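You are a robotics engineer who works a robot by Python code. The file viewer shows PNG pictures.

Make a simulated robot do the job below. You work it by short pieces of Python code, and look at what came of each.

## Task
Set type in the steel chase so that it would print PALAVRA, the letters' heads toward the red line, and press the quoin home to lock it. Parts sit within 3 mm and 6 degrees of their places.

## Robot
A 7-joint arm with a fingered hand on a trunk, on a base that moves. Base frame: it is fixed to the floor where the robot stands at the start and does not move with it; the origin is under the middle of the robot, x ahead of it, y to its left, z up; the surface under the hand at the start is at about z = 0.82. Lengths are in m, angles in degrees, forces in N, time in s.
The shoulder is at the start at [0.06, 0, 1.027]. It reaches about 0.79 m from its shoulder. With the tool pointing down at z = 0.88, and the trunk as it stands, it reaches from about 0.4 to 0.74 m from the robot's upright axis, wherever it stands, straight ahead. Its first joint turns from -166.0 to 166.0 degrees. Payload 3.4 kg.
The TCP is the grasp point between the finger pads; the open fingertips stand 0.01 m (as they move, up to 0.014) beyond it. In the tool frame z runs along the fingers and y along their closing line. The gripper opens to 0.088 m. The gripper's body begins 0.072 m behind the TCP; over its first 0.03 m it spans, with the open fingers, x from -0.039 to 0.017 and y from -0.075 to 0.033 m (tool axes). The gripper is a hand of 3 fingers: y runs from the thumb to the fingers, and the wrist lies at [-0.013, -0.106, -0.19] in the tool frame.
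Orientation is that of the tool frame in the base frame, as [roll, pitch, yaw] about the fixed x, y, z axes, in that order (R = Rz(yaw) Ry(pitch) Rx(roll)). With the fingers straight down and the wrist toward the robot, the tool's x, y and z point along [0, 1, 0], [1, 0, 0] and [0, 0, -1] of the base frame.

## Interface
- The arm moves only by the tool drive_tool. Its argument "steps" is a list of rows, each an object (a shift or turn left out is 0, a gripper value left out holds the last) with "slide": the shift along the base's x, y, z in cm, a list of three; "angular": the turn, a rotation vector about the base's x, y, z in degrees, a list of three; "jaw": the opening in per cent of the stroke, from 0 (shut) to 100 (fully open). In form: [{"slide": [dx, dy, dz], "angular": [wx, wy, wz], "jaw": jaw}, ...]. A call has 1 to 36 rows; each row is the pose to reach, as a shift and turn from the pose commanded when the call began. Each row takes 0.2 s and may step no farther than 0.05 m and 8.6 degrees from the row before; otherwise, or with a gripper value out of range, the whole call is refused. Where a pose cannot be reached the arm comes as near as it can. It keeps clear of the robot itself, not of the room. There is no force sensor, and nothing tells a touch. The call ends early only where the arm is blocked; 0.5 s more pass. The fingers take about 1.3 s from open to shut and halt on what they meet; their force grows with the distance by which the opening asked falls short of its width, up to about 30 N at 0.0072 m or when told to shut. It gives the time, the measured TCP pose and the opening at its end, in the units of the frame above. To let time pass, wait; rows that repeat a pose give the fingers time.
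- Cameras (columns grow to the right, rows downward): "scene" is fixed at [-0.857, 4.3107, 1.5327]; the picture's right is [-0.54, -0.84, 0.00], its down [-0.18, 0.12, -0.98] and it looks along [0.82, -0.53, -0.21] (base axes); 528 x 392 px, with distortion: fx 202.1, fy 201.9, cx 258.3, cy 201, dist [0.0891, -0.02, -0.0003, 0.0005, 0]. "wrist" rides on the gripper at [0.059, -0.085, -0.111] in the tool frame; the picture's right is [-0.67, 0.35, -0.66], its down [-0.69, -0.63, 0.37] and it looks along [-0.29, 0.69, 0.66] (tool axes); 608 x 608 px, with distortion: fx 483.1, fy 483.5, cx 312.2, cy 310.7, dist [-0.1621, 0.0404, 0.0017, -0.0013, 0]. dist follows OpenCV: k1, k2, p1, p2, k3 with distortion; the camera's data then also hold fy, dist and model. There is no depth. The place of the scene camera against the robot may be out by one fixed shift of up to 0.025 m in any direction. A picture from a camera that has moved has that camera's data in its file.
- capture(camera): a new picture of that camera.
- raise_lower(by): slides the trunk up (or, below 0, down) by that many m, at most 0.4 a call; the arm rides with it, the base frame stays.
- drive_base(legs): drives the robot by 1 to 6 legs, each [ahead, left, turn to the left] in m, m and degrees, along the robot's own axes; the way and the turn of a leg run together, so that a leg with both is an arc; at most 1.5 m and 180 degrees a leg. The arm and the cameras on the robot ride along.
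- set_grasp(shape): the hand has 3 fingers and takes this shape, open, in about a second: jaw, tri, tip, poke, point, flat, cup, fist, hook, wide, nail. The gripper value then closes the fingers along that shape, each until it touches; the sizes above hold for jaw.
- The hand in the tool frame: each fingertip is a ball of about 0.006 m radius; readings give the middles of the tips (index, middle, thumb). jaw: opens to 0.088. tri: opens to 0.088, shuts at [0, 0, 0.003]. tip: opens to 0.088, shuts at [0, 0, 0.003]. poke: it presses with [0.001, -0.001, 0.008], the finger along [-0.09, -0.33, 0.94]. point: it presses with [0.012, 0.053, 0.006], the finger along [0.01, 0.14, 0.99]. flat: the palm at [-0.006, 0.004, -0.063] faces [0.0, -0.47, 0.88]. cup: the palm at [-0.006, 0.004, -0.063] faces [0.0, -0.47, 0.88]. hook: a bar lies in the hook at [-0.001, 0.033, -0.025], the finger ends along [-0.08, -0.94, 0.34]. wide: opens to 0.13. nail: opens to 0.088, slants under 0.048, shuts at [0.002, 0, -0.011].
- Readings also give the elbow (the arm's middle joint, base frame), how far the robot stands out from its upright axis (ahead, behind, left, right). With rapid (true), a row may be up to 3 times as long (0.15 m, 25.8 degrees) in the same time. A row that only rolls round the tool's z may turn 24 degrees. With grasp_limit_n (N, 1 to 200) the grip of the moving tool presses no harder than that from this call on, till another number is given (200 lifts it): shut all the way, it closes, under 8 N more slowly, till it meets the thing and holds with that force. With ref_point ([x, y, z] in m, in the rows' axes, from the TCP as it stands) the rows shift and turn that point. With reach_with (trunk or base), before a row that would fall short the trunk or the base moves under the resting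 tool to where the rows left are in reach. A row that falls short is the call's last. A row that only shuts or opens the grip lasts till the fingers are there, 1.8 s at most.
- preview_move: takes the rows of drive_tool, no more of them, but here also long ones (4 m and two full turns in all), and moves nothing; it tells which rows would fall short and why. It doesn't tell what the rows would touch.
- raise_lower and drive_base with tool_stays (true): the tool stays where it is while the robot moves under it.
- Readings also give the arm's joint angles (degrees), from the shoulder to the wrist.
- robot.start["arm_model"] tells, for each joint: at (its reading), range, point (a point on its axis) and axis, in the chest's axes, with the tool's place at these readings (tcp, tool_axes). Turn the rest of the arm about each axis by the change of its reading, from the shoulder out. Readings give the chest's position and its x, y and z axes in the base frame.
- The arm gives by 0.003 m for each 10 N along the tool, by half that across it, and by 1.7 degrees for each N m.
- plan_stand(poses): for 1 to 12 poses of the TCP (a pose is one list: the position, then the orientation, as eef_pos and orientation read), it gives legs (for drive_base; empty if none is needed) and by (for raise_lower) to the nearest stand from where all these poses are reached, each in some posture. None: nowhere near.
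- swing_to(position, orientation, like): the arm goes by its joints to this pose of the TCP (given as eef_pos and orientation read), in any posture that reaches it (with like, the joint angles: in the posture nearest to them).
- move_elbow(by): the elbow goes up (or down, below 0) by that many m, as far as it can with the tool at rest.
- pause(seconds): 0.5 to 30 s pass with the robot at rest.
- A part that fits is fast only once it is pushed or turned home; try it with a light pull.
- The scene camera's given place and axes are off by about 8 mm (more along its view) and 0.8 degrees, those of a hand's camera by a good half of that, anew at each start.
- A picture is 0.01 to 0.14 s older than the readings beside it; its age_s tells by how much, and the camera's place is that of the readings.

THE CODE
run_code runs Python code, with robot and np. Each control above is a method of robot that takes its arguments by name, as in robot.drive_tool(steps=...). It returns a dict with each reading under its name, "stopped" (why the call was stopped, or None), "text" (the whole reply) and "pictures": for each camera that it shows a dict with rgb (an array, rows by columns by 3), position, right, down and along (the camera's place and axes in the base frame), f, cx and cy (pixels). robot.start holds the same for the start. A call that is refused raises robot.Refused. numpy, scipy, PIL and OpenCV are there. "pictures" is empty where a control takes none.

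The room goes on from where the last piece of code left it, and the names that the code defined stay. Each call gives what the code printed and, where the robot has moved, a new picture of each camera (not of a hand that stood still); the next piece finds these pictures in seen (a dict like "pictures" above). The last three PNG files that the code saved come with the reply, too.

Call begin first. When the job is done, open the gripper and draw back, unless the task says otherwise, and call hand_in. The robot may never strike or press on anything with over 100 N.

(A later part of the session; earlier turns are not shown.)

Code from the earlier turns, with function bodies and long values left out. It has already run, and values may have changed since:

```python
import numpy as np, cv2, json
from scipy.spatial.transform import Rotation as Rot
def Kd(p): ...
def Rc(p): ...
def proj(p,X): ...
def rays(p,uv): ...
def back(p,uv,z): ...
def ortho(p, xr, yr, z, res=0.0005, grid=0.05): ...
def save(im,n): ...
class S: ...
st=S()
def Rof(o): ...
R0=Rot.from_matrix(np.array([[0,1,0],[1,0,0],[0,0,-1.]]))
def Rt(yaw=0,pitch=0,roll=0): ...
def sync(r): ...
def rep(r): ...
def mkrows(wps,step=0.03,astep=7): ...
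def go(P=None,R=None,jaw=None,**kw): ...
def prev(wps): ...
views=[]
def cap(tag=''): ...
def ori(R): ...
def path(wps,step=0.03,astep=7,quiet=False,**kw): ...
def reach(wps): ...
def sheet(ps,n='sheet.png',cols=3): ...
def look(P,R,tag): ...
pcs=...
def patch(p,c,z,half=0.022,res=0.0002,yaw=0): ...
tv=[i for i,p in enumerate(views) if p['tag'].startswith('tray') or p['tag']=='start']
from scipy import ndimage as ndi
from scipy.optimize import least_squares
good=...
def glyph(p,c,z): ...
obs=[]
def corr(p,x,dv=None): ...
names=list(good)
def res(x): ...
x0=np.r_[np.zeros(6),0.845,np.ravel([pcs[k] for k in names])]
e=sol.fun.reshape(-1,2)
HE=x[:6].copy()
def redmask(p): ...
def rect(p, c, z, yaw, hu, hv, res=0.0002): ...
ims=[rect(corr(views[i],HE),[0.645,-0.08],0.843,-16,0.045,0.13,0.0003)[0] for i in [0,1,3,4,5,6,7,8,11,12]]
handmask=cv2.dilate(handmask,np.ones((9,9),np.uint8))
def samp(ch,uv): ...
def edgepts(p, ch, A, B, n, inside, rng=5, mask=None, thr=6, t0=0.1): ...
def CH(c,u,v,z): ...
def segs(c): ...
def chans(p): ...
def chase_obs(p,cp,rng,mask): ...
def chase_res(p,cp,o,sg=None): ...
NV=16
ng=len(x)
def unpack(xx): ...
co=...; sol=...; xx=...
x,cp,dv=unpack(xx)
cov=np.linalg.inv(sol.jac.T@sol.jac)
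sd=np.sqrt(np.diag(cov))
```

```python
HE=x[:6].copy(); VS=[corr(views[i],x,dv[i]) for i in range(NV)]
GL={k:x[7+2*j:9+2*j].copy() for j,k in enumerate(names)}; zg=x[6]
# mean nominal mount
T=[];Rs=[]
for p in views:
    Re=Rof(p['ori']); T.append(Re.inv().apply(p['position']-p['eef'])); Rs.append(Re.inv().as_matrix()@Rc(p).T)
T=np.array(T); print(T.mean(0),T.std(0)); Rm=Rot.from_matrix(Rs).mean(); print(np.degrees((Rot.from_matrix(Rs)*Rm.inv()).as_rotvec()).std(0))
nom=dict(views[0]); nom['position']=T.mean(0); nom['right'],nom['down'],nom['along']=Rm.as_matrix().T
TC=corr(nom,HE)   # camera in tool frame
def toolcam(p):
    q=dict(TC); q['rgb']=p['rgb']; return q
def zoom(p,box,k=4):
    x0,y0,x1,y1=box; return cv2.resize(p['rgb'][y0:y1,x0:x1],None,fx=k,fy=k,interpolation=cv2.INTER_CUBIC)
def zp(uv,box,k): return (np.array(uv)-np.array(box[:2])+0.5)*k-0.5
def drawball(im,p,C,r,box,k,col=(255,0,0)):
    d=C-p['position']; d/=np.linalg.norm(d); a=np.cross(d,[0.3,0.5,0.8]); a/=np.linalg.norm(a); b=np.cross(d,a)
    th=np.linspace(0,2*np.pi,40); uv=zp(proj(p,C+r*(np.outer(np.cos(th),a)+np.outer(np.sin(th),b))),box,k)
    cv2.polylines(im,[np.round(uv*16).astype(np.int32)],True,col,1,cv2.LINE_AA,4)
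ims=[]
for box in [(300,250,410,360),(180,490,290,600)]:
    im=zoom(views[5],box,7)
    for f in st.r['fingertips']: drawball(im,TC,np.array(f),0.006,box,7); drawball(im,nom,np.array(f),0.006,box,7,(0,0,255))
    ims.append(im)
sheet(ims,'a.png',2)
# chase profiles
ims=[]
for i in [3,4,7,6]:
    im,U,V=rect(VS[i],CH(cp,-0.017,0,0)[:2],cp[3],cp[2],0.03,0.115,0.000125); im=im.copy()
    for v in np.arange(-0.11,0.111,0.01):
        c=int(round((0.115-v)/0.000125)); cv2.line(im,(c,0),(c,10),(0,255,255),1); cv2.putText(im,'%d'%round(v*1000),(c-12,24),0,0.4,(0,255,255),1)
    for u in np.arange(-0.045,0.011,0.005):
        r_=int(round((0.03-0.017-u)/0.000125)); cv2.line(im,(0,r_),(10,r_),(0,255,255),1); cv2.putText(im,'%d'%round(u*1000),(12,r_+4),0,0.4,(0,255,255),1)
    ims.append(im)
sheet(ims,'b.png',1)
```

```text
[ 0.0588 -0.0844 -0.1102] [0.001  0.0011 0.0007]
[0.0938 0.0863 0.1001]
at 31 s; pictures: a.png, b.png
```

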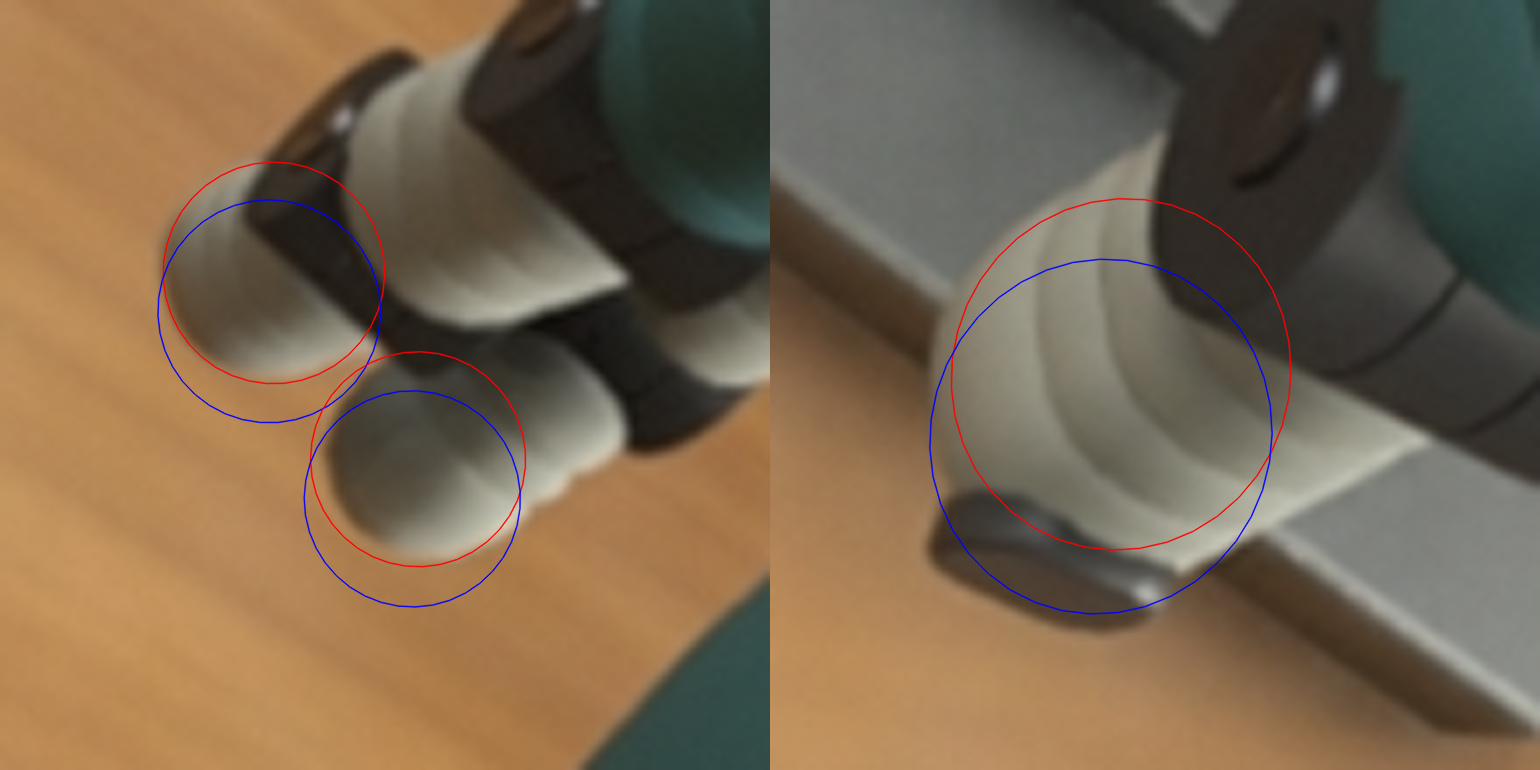

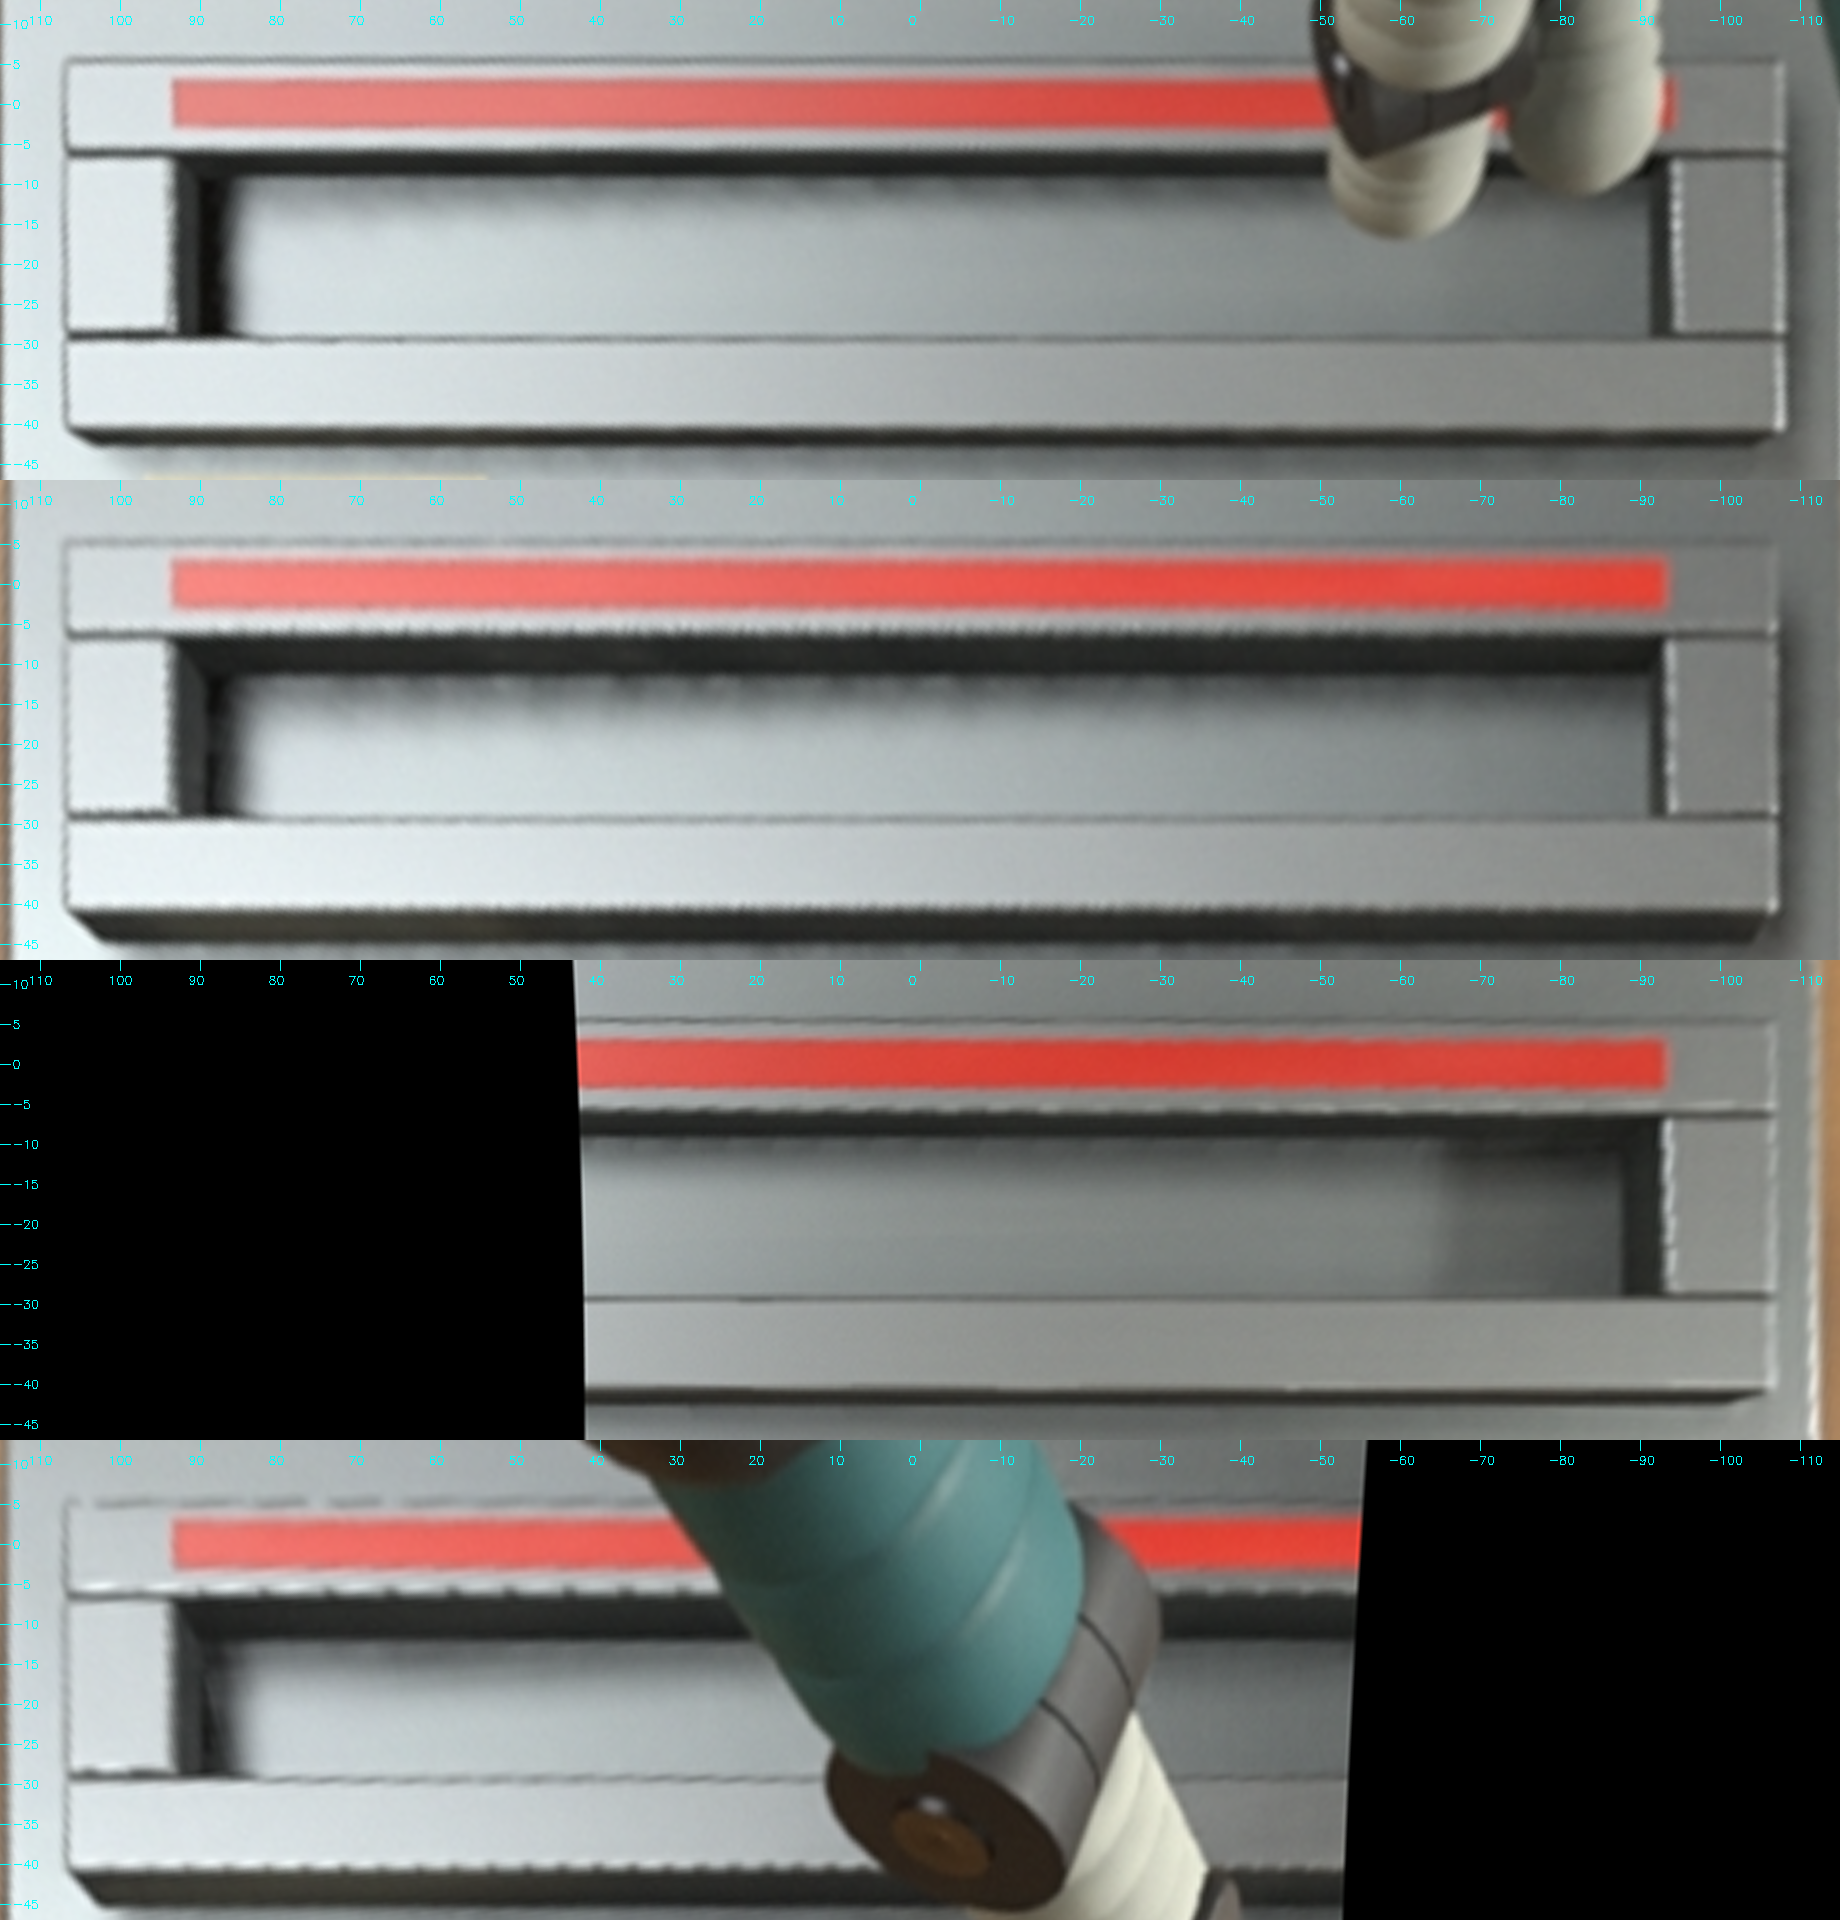

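```python
yaw0={'V':7,'Y':10,'E':-80,'A1':-25,'A2':-164,'A3':148,'R':-98,'P':-90,'B':9,'L':108}
def ticks(im,hu,hv,res,step=0.005):
    im=im.copy()
    for v in np.arange(-np.floor(hv/step)*step,hv,step):
        c=int(round((hv-v)/res)); cv2.line(im,(c,0),(c,8),(0,255,255),1); cv2.putText(im,'%d'%round(v*1000),(c-8,20),0,0.35,(0,255,255),1)
    for u in np.arange(-np.floor(hu/step)*step,hu,step):
        r_=int(round((hu-u)/res)); cv2.line(im,(0,r_),(8,r_),(0,255,255),1); cv2.putText(im,'%d'%round(u*1000),(10,r_+4),0,0.35,(0,255,255),1)
    return im
ims=[]
for i in [2,11,12,15]:
    ims.append(ticks(rect(VS[i],GL['V'],0.850,7,0.024,0.024,0.0001)[0],0.024,0.024,0.0001))
for i in [9,10,14,15]:
    ims.append(ticks(rect(VS[i],GL['E'],0.850,-80,0.024,0.024,0.0001)[0],0.024,0.024,0.0001))
for i in [0,1,3,8,9,10,11,12]:
    ims.append(ticks(rect(VS[i],[0.433,-0.126],0.848,55,0.024,0.024,0.0001)[0],0.024,0.024,0.0001))
sheet(ims,'b.png',4)
```

```text
at 31 s; pictures: b.png
```

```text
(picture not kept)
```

```python
def box_edges(d):
    # origin at top-face centre; x=head dir, y=left, z up ; d=(du,dv,h)
    a,b,h=d[0]/2,d[1]/2,d[2]; c=[(a,b),(-a,b),(-a,-b),(a,-b)]; nr=[(0,1,0),(-1,0,0),(0,-1,0),(1,0,0)]; E=[]
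    for i in range(4):
        p,q=c[i],c[(i+1)%4]
        E.append((np.array([*p,0]),np.array([*q,0]),[(0,0,1),nr[i]],'t'))
    for i in range(4):
        p,q=c[i],c[(i+1)%4]
        E.append((np.array([*p,-h]),np.array([*q,-h]),[(0,0,-1),nr[i]],'b'))
    for i in range(4):
        p=c[i]; E.append((np.array([*p,0]),np.array([*p,-h]),[nr[i],nr[(i-1)%4]],'v'))
    return E
def vis_edges(p,t,R,d):
    cam=R.inv().apply(p['position']-t); out=[]
    for j,(A,B,ns,k) in enumerate(box_edges(d)):
        w=cam-(A+B)/2; w/=np.linalg.norm(w); f=[np.dot(w,n) for n in ns]
        if max(f)>0.02: out.append((j,A,B,k,f))
    return out
def drawbox(im,p,t,R,d,box=(0,0),k=1,col=(0,255,0)):
    for j,A,B,kk,f in vis_edges(p,t,R,d):
        uv=zp(proj(p,t+R.apply(A+np.outer(np.linspace(0,1,5),B-A))),box,k)
        if np.abs(uv).max()<2e4: cv2.polylines(im,[np.round(uv*16).astype(np.int32)],False,col,1,cv2.LINE_AA,4)
def feat(p):
    if 'feat' not in p: 
        lab=cv2.cvtColor(cv2.GaussianBlur(p['rgb'].astype(np.float32)/255,(0,0),0.5),cv2.COLOR_RGB2Lab); p['feat']=[lab[...,0]*0.6,lab[...,1]*1.5,lab[...,2]]
    return p['feat']
def box_obs(p,t,R,d,rng,mask=None,kinds='tbv',n=8,thr=1.0):
    F=feat(p); o=[]
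    for j,A,B,k,f in vis_edges(p,t,R,d):
        if k not in kinds: continue
        ts=np.linspace(0.12,0.88,n); P=t+R.apply(A+np.outer(ts,B-A)); uv=proj(p,P); tg=proj(p,P+R.apply(B-A)*1e-3)-uv
        if np.linalg.norm(uv[0]-uv[-1])<6: continue
        if 0.02<max(f) and 0<min(f)<0.1 or (k=='b' and max(f)<0.12): continue
        for s_,a,dd in zip(ts,uv,tg):
            if not(rng+2<a[0]<605-rng and rng+2<a[1]<605-rng): continue
            if mask is not None and mask[int(a[1]),int(a[0])]: continue
            dd=dd/np.linalg.norm(dd); nn=np.array([-dd[1],dd[0]]); ss=np.arange(-rng,rng+.01,0.1)
            g=np.sqrt(sum(np.gradient(np.mean([samp(ch,a+np.outer(ss,nn)+q*dd) for q in(-1.5,0,1.5)],0),0.1)**2 for ch in F))
            m=np.argmax(g*np.exp(-0.5*(ss/(rng*0.9))**2))
            while 0<m<len(g)-1 and (g[m+1]>g[m] or g[m-1]>g[m]): m+=1 if g[m+1]>g[m] else -1
            if g[m]<thr or m in(0,len(g)-1): continue
            o.append((j,s_,a+ss[m]*nn,nn))
    return o
def box_res(p,t,R,d,o):
    if not o: return np.zeros(0)
    E=box_edges(d); P=np.array([E[j][0]+s_*(E[j][1]-E[j][0]) for j,s_,_,_ in o])
    return ((proj(p,t+R.apply(P))-np.array([a[2] for a in o]))*np.array([a[3] for a in o])).sum(1)
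Rz=lambda a:Rot.from_euler('z',a,degrees=True)
def fitbox(ps,q,free,masks=None,rngs=(3,2,1.5),kinds='tbv'):
    q=np.array(q,float); free=list(free); masks=masks or [handmask]*len(ps)
    for rng in rngs:
        O=[box_obs(p,q[:3],Rz(q[3]),q[4:7],rng,m,kinds) for p,m in zip(ps,masks)]
        def f(z):
            qq=q.copy(); qq[free]=z; return np.concatenate([box_res(p,qq[:3],Rz(qq[3]),qq[4:7],o) for p,o in zip(ps,O)])
        s_=least_squares(f,q[free],x_scale=np.array([.001,.001,.001,1,.001,.001,.001])[free],loss='cauchy',f_scale=0.4); q[free]=s_.x
    return q,np.median(np.abs(s_.fun)),len(s_.fun)
def showbox(p,t,R,d,half=50,k=4):
    c=proj(p,t+R.apply([0,0,-d[2]/2]))[0].round().astype(int); c=np.clip(c,half,608-half); box=(c[0]-half,c[1]-half,c[0]+half,c[1]+half)
    im=zoom(p,box,k); drawbox(im,p,t,R,d,box,k); return im
yaw0['E']=-80; PQ={}; ims=[]
good['Q']=[0,1,3,8,9,10,11]
for k in good:
    if k=='Q': q=[0.4327,-0.1267,0.848,55,0.022,0.0295,0.022]
    else: q=[*GL[k],0.850,yaw0[k],0.022,0.022,0.024]
    ps=[VS[i] for i in good[k]]
    q,_,_=fitbox(ps,q,[0,1,3],rngs=(5,4,3),kinds='t')
    q,e,n=fitbox(ps,q,range(7)); PQ[k]=q; print(k,q,round(e,2),n)
    ims+= [showbox(p,q[:3],Rz(q[3]),q[4:],50,3) for p in ps[-3:]]
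sheet(ims,'b.png',6)
```

```text
V [ 0.4548 -0.0424  0.8505  7.3741  0.0221  0.0222  0.0212] 0.28 328
Y [0.4341 0.0212 0.8505 9.1056 0.022  0.022  0.0217] 0.29 322
E [  0.3909  -0.0455   0.8505 -80.3357   0.0225   0.022    0.0208] 0.27 338
A1 [  0.3695   0.0033   0.8506 -25.7145   0.022    0.0222   0.0213] 0.22 238
A2 [   0.3911   -0.0897    0.8502 -163.9874    0.0222    0.0225    0.0215] 0.19 320
A3 [  0.3794  -0.1425   0.8497 149.7946   0.0219   0.0228   0.0208] 0.17 226
R [  0.342   -0.1069   0.8504 -98.8724   0.0227   0.022    0.0215] 0.17 186
P [  0.3508  -0.1887   0.8503 -88.1623   0.0229   0.022    0.0209] 0.2 170
B [ 0.3375 -0.0548  0.8503 10.2199  0.0223  0.0227  0.021 ] 0.17 99
L [  0.3109   0.0211   0.8502 108.8938   0.0225   0.0223   0.0212] 0.2 188
Q [ 0.4331 -0.1271  0.8478 55.2012  0.022   0.0297  0.016 ] 0.2 346
at 31 s; pictures: b.png
```

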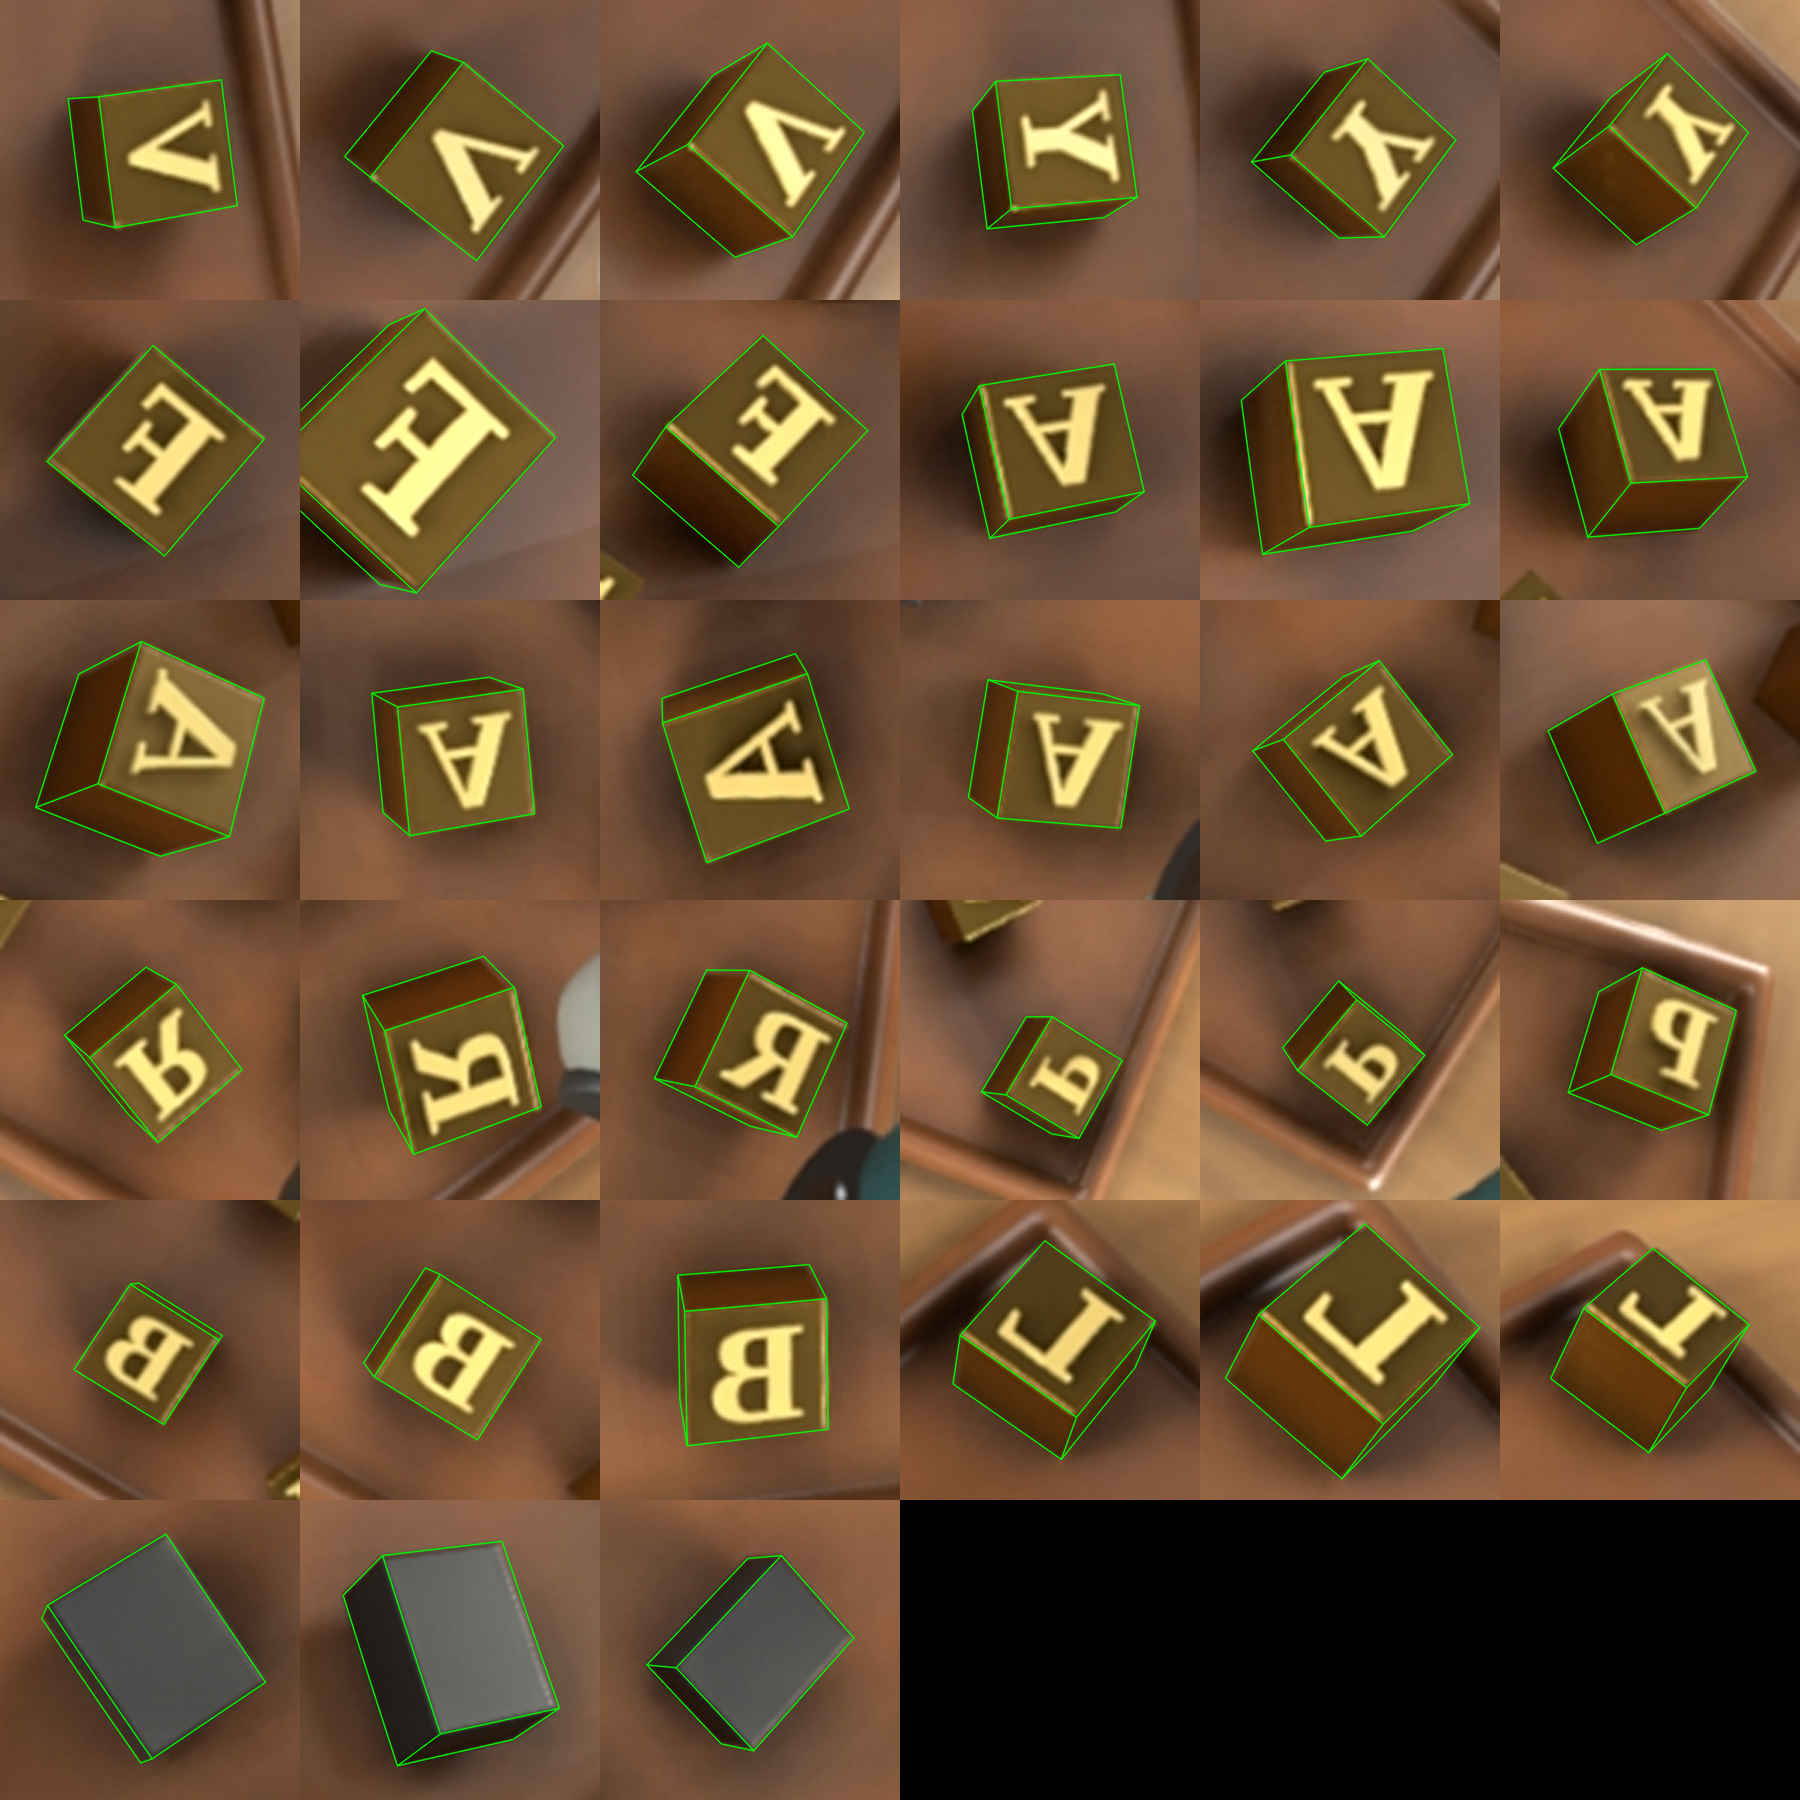

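```python
go([0.45,-0.10,0.95],Rt(0,0))
ims=[]
for shape in ['jaw','tri']:
    r=robot.set_grasp(shape=shape); print(shape,r['eef_pos'])
    for j in [45,35,25,17]:
        r=go(st.pos,st.R,jaw=j,quiet=True); print(j,r['grip_width'],r['fingertips'])
        if j in(35,25):
            p=robot.capture(camera='wrist')['pictures']['wrist']; box=(200,250,450,500); im=zoom(p,box,3)
            for f in r['fingertips']: drawball(im,TC,np.array(f),0.006,box,3)
            ims.append(im)
sheet(ims,'a.png',2)
```

```text
t 34.1 pos [0.4482, -0.1001, 0.9519] ori [180.0, -0.4, 90.0] w 0.0877 stopped None q [-22.1, -1.5, -43.8, 125.4, 31.5, 24.2, -47.2]
   err mm [-1.8 -0.1  1.9] deg [ 0.4 -0.  -0. ]
jaw [0.4482, -0.1004, 0.9518]
45 0.0386 [[0.0052, 0.0258, 0.0029], [-0.0089, 0.0253, 0.0041], [0.0002, -0.0261, 0.002]]
35 0.0293 [[0.0042, 0.021, 0.0043], [-0.0088, 0.0223, 0.0031], [-0.0006, -0.022, 0.0032]]
25 0.0214 [[0.005, 0.0158, 0.0028], [-0.0089, 0.0158, 0.0029], [0.0001, -0.016, 0.002]]
17 0.0151 [[0.005, 0.0127, 0.003], [-0.0087, 0.0123, 0.0032], [-0.0004, -0.0143, 0.002]]
tri [0.4481, -0.1004, 0.9518]
45 0.0394 [[0.0074, 0.024, 0.0033], [-0.0074, 0.0253, 0.0033], [-0.0003, -0.0246, 0.0019]]
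35 0.03 [[0.0071, 0.0221, 0.0037], [-0.0063, 0.0205, 0.0033], [-0.0004, -0.0224, 0.0025]]
25 0.0198 [[0.0072, 0.0162, 0.0034], [-0.0072, 0.0159, 0.0025], [0.0, -0.0147, 0.0019]]
17 0.015 [[0.0066, 0.0125, 0.0025], [-0.0068, 0.0123, 0.0019], [0.0004, -0.009, 0.0015]]
at 47 s; pictures: scene, wrist, a.png
```

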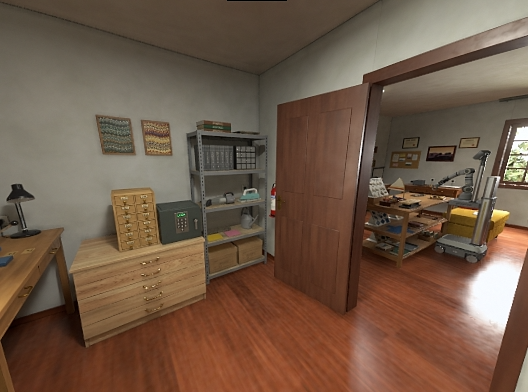

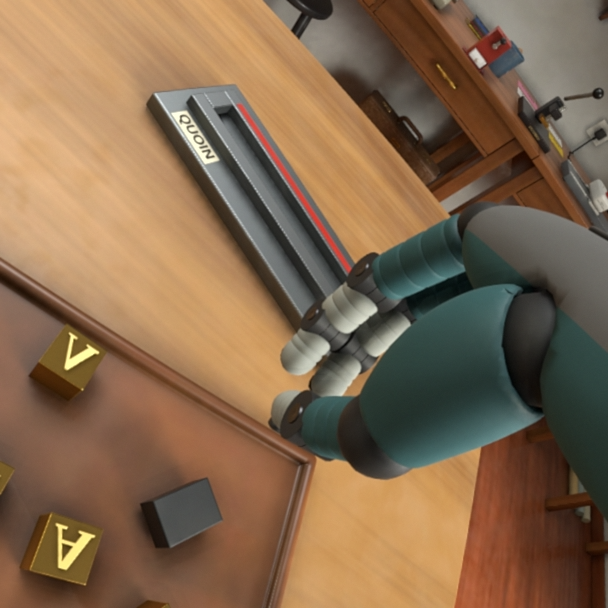

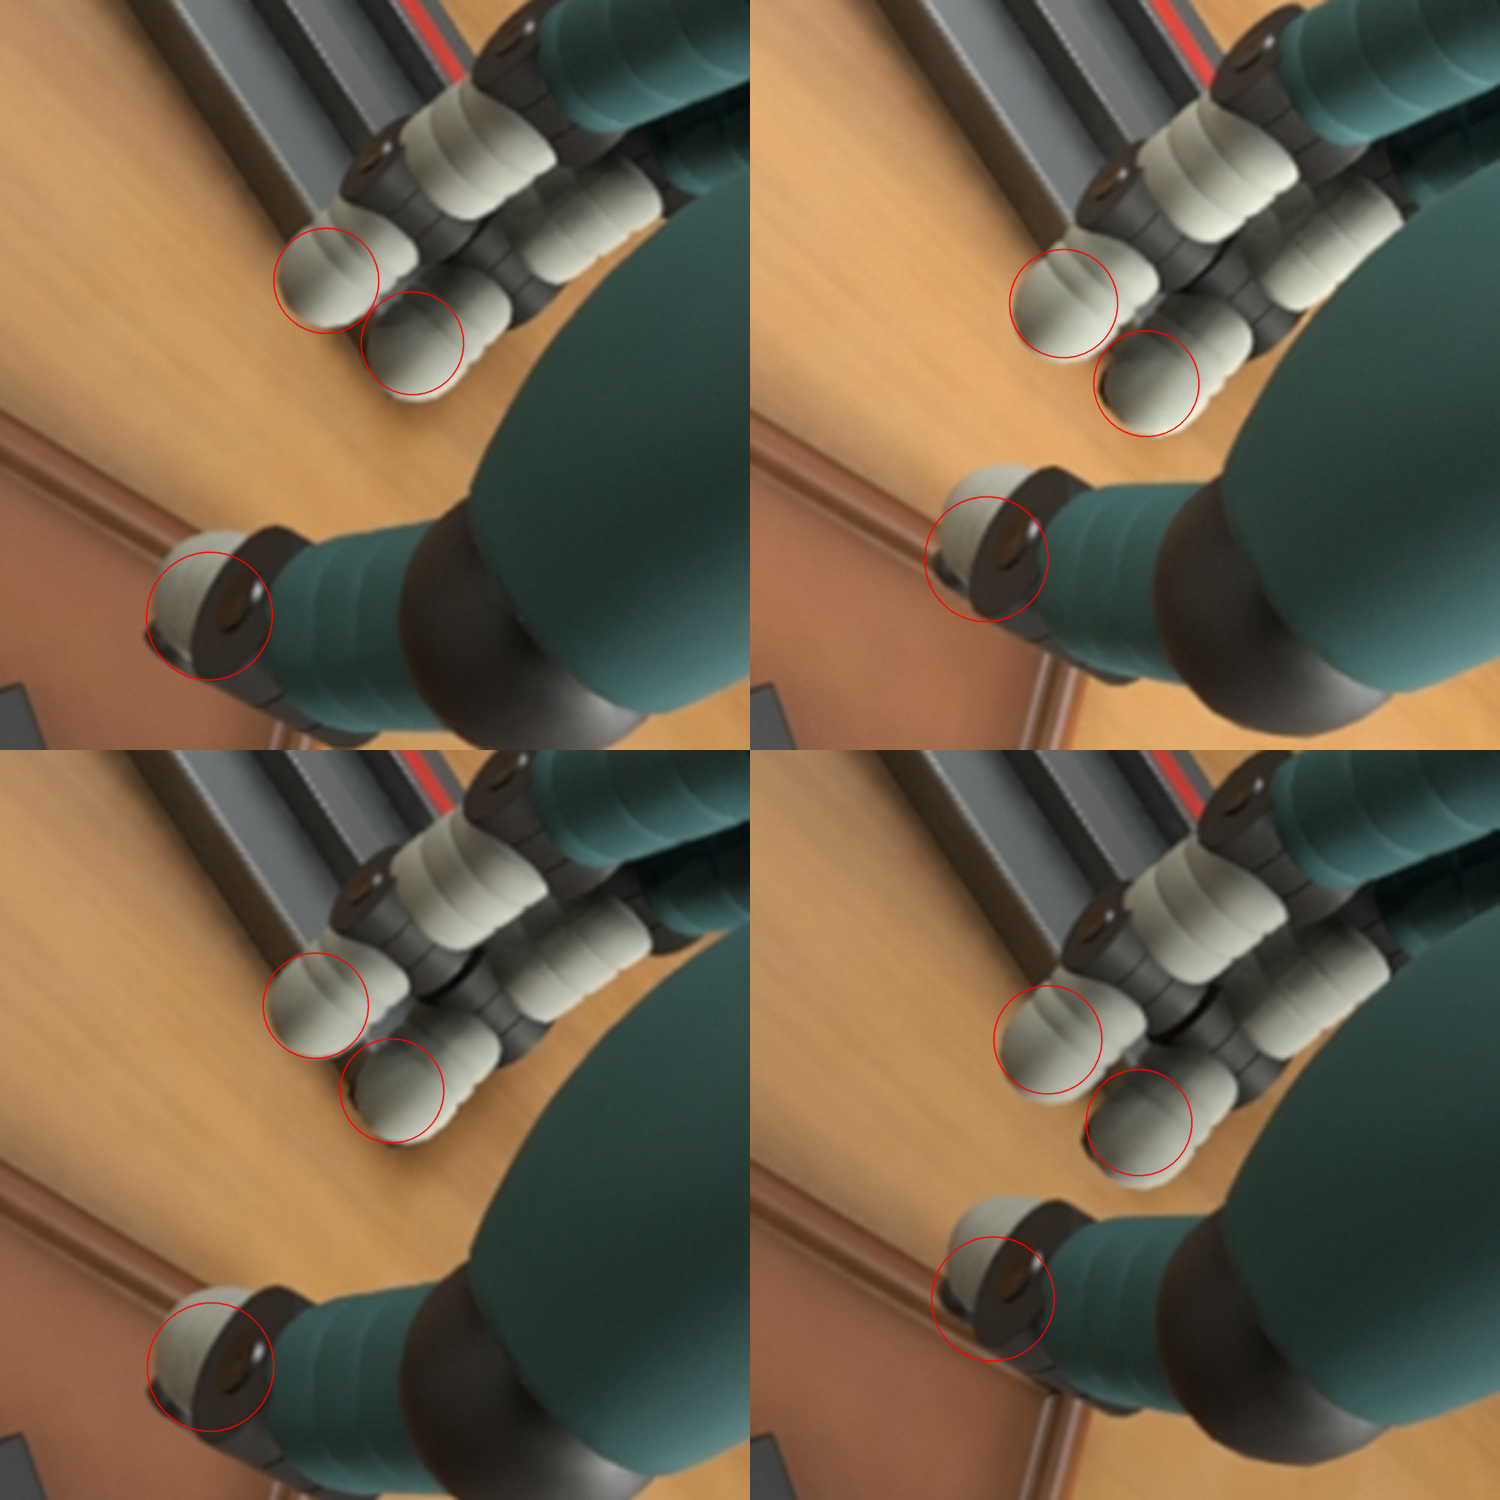

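```python
r=go(st.pos,st.R,jaw=45,quiet=True)
ims=[]
for z in [0.834,0.838]:
    for i in [2,13,14,15]:
        ims.append(ticks(rect(VS[i],[0.335,0.04],z,9,0.024,0.024,0.0001)[0],0.024,0.024,0.0001))
    for i in [0,8,9,10]:
        ims.append(ticks(rect(VS[i],[0.50,-0.18],z,9,0.024,0.024,0.0001)[0],0.024,0.024,0.0001))
sheet(ims,'b.png',4)
slotv=lambda i:-0.0932+0.0112+0.0224*i
for k,i in [('P',0),('A1',1),('L',2),('A2',3),('V',4),('R',5),('A3',6)]:
    q=PQ[k]; up=[q[0],q[1],0.90]
    print(k,reach([([st.pos[0],st.pos[1],0.92],Rt(q[3]/2)),(up,Rt(q[3])),([q[0],q[1],0.848],None),(up,None),([0.5,-0.08,0.92],Rt((q[3]+cp[2])/2)),(CH(cp,-0.0175,slotv(i),0.89),Rt(cp[2])),(CH(cp,-0.0175,slotv(i),0.854),None)])[1].replace('\n',' | '))
```

```text
P every row is in reach | fingertips at the last pose, as now bent (base frame): [[0.651, -0.16, 0.851], [0.647, -0.173, 0.851], [0.599, -0.151, 0.851]]
A1 would fall short: row 2, 3, 4 (row 2: joint 4 at its end (1 is at the shoulder); short by 0.028 m and 3.0 degrees; another posture of the arm reaches the last pose; with reach_with the robot looks for a place from which the rows are in reach) | fingertips at the last pose, as now bent (base frame): [[0.657, -0.139, 0.851], [0.653, -0.152, 0.851], [0.606, -0.13, 0.851]]
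L every row is in reach | fingertips at the last pose, as now bent (base frame): [[0.664, -0.117, 0.851], [0.66, -0.13, 0.851], [0.612, -0.109, 0.851]]
A2 every row is in reach | fingertips at the last pose, as now bent (base frame): [[0.67, -0.096, 0.851], [0.666, -0.109, 0.851], [0.619, -0.087, 0.851]]
V every row is in reach | fingertips at the last pose, as now bent (base frame): [[0.677, -0.074, 0.851], [0.673, -0.088, 0.851], [0.625, -0.066, 0.851]]
R every row is in reach | fingertips at the last pose, as now bent (base frame): [[0.683, -0.053, 0.851], [0.679, -0.066, 0.851], [0.632, -0.044, 0.851]]
A3 every row is in reach | fingertips at the last pose, as now bent (base frame): [[0.69, -0.031, 0.851], [0.686, -0.045, 0.851], [0.638, -0.023, 0.851]]
at 48 s; pictures: scene, wrist, b.png
```

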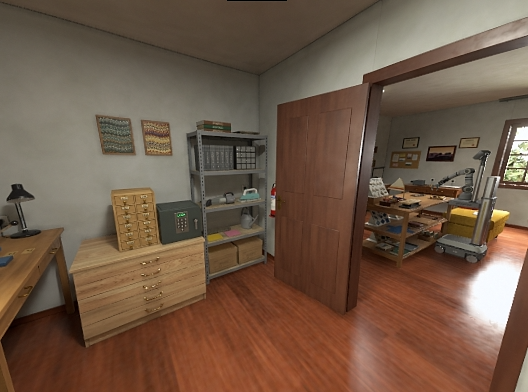

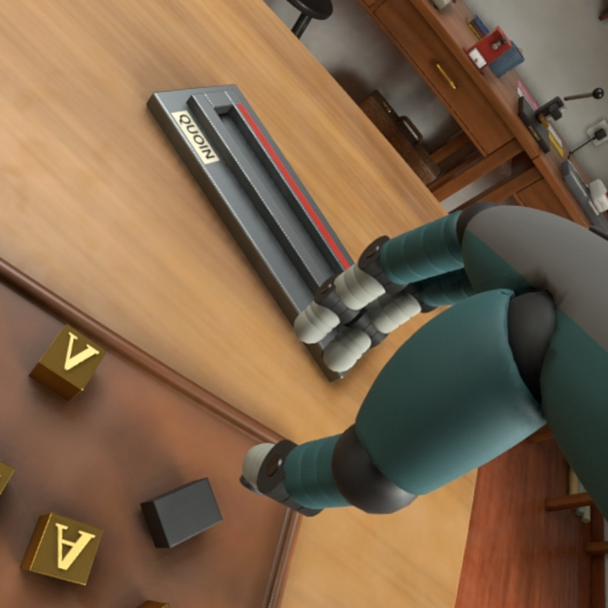

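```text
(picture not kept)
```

```python
def C(p): 
    q=corr(p,HE); q.pop('feat',None); return q
def tcp_from(q):
    # TCP pose implied by (corrected) camera pose
    Rw=Rot.from_matrix(Rc(q).T@Rc(TC)); return q['position']-Rw.apply(TC['position']),Rw
def shot(tag=''):
    return C(cap(tag))
def yawof(R): return np.degrees((R*R0.inv()).as_euler('xyz'))
def settle():
    return go(st.pos,st.R,quiet=True)
q=PQ['P']
st.pos=np.array([0.4482,-0.1003,0.9518])
path([([0.40,-0.16,0.93],Rt(-60)),([q[0],q[1],0.90],Rt(q[3])),([q[0],q[1],0.875],None,None,0.01)])
p=shot('hoverP'); t,R=tcp_from(p); print(t,yawof(R))
save(showbox(p,q[:3],Rz(q[3]),q[4:],130,4),'a.png')
```

```text
t 51.4 pos [0.3509, -0.1869, 0.8738] ori [-180.0, -0.3, 1.8] w 0.0387 stopped None q [1.9, 6.7, -15.2, 134.1, -56.1, 40.8, 115.7]
   err mm [ 0.1  1.8 -1.2] deg [ 0.01 -0.3  -0.04]
[ 0.3514 -0.1886  0.8738] [  0.2649   0.047  -88.1156]
at 51 s; pictures: scene, wrist, a.png
```

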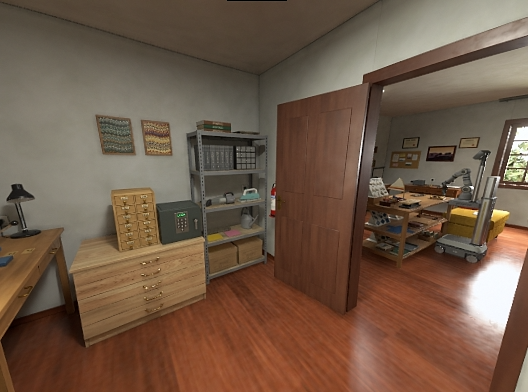

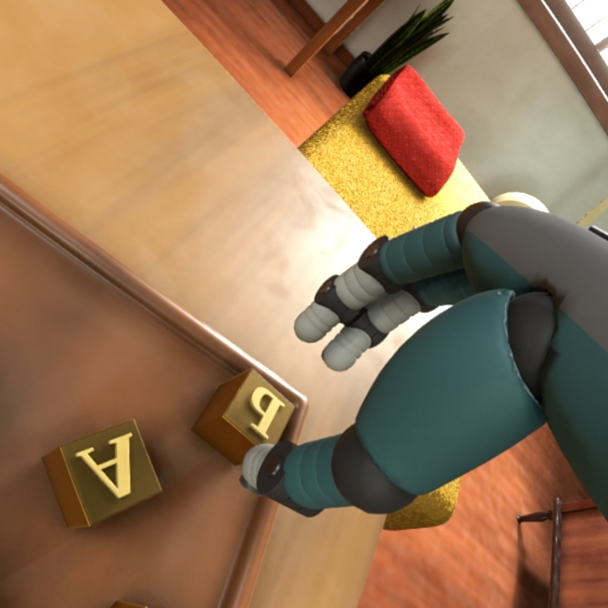

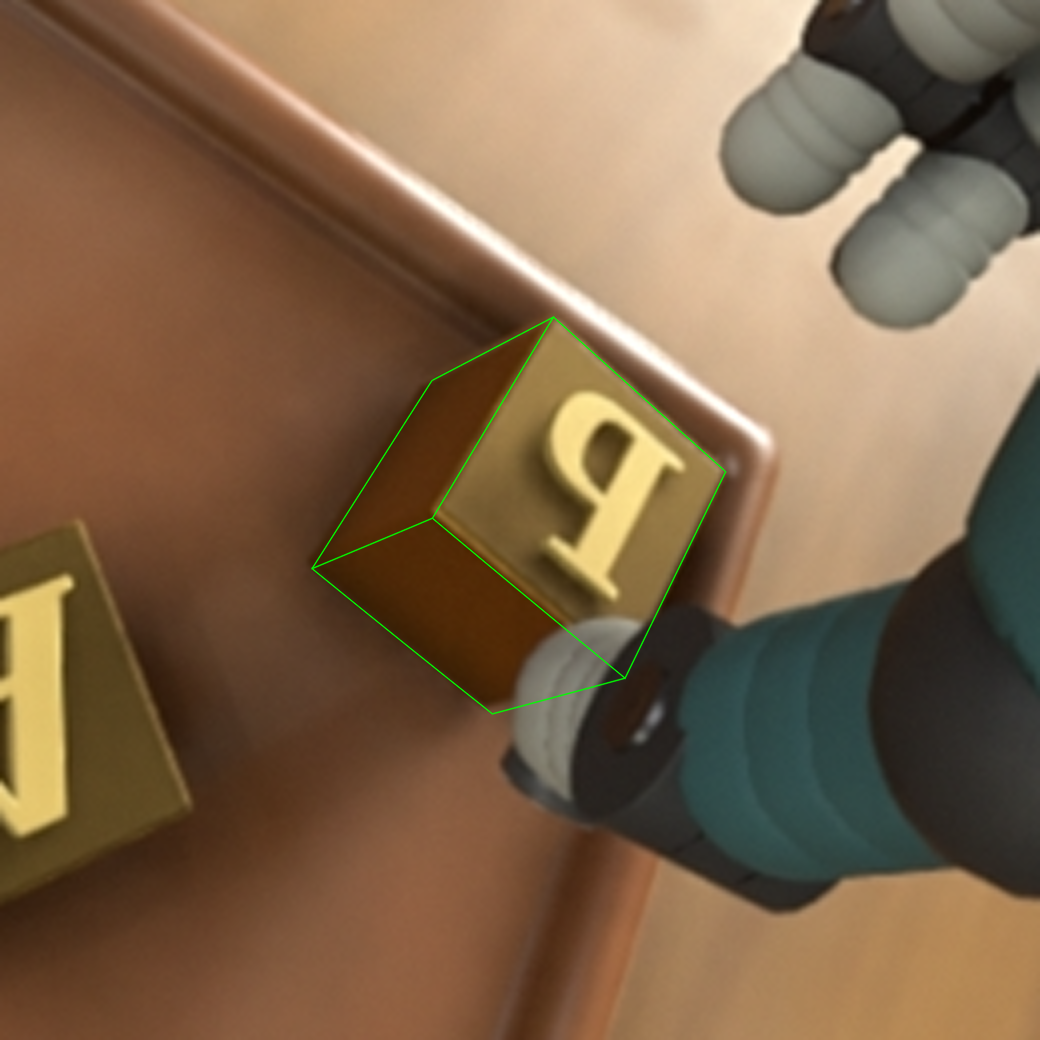

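```python
def rebase(p):
    t,R=tcp_from(p); st.pos=t; return t,R
rebase(p)
go([q[0],q[1],0.848],step=0.006)
pa=shot('downP'); print(tcp_from(pa)[0])
r=go(st.pos,st.R,jaw=0,grasp_limit_n=12); print(r['fingertips'])
pb=shot('gripP'); print(tcp_from(pb)[0])
path([(st.pos+[0,0,0.012],None,None,0.004),(st.pos+[0,0,0.05],None,None,0.015)]); print(st.r['fingertips'])
pc=shot('liftP')
DT=np.array([0.022,0.022,0.0215])
ims=[]
for pp in (pa,pb):
    box=(180,280,400,500); im=zoom(pp,box,3); drawbox(im,pp,q[:3],Rz(q[3]),DT,box,3); ims.append(im)
ims.append(zoom(pc,box,3)); sheet(ims,'a.png',3)
```

```text
t 52.9 pos [0.3499, -0.1885, 0.848] ori [-180.0, -0.3, 1.8] w 0.0387 stopped None q [1.6, 11.5, -15.8, 134.8, -60.2, 37.1, 122.0]
   err mm [-0.9  0.2  0. ] deg [ 0.01 -0.3  -0.04]
[ 0.3507 -0.1881  0.8486]
t 54.6 pos [0.3495, -0.1882, 0.8476] ori [-180.0, -0.3, 1.8] w 0.0181 stopped None q [1.6, 11.5, -15.8, 134.9, -60.3, 37.0, 122.1]
   err mm [-1.3  0.5 -0.4] deg [ 0.01 -0.3  -0.04]
[[0.0074, 0.0142, 0.0031], [-0.0073, 0.0138, 0.0031], [-0.0003, -0.0152, 0.0025]]
[ 0.3503 -0.1878  0.8482]
t 56.3 pos [0.3501, -0.1896, 0.8983] ori [180.0, -0.4, 2.0] w 0.0186 stopped None q [2.0, 2.2, -15.2, 133.4, -53.0, 44.3, 110.4]
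   err mm [-0.7 -0.9  0.3] deg [ 0.01 -0.4   0.16]
[[0.0074, 0.0142, 0.0031], [-0.0082, 0.0138, 0.0028], [0.0003, -0.0159, 0.0021]]
at 56 s; pictures: scene, wrist, a.png
```

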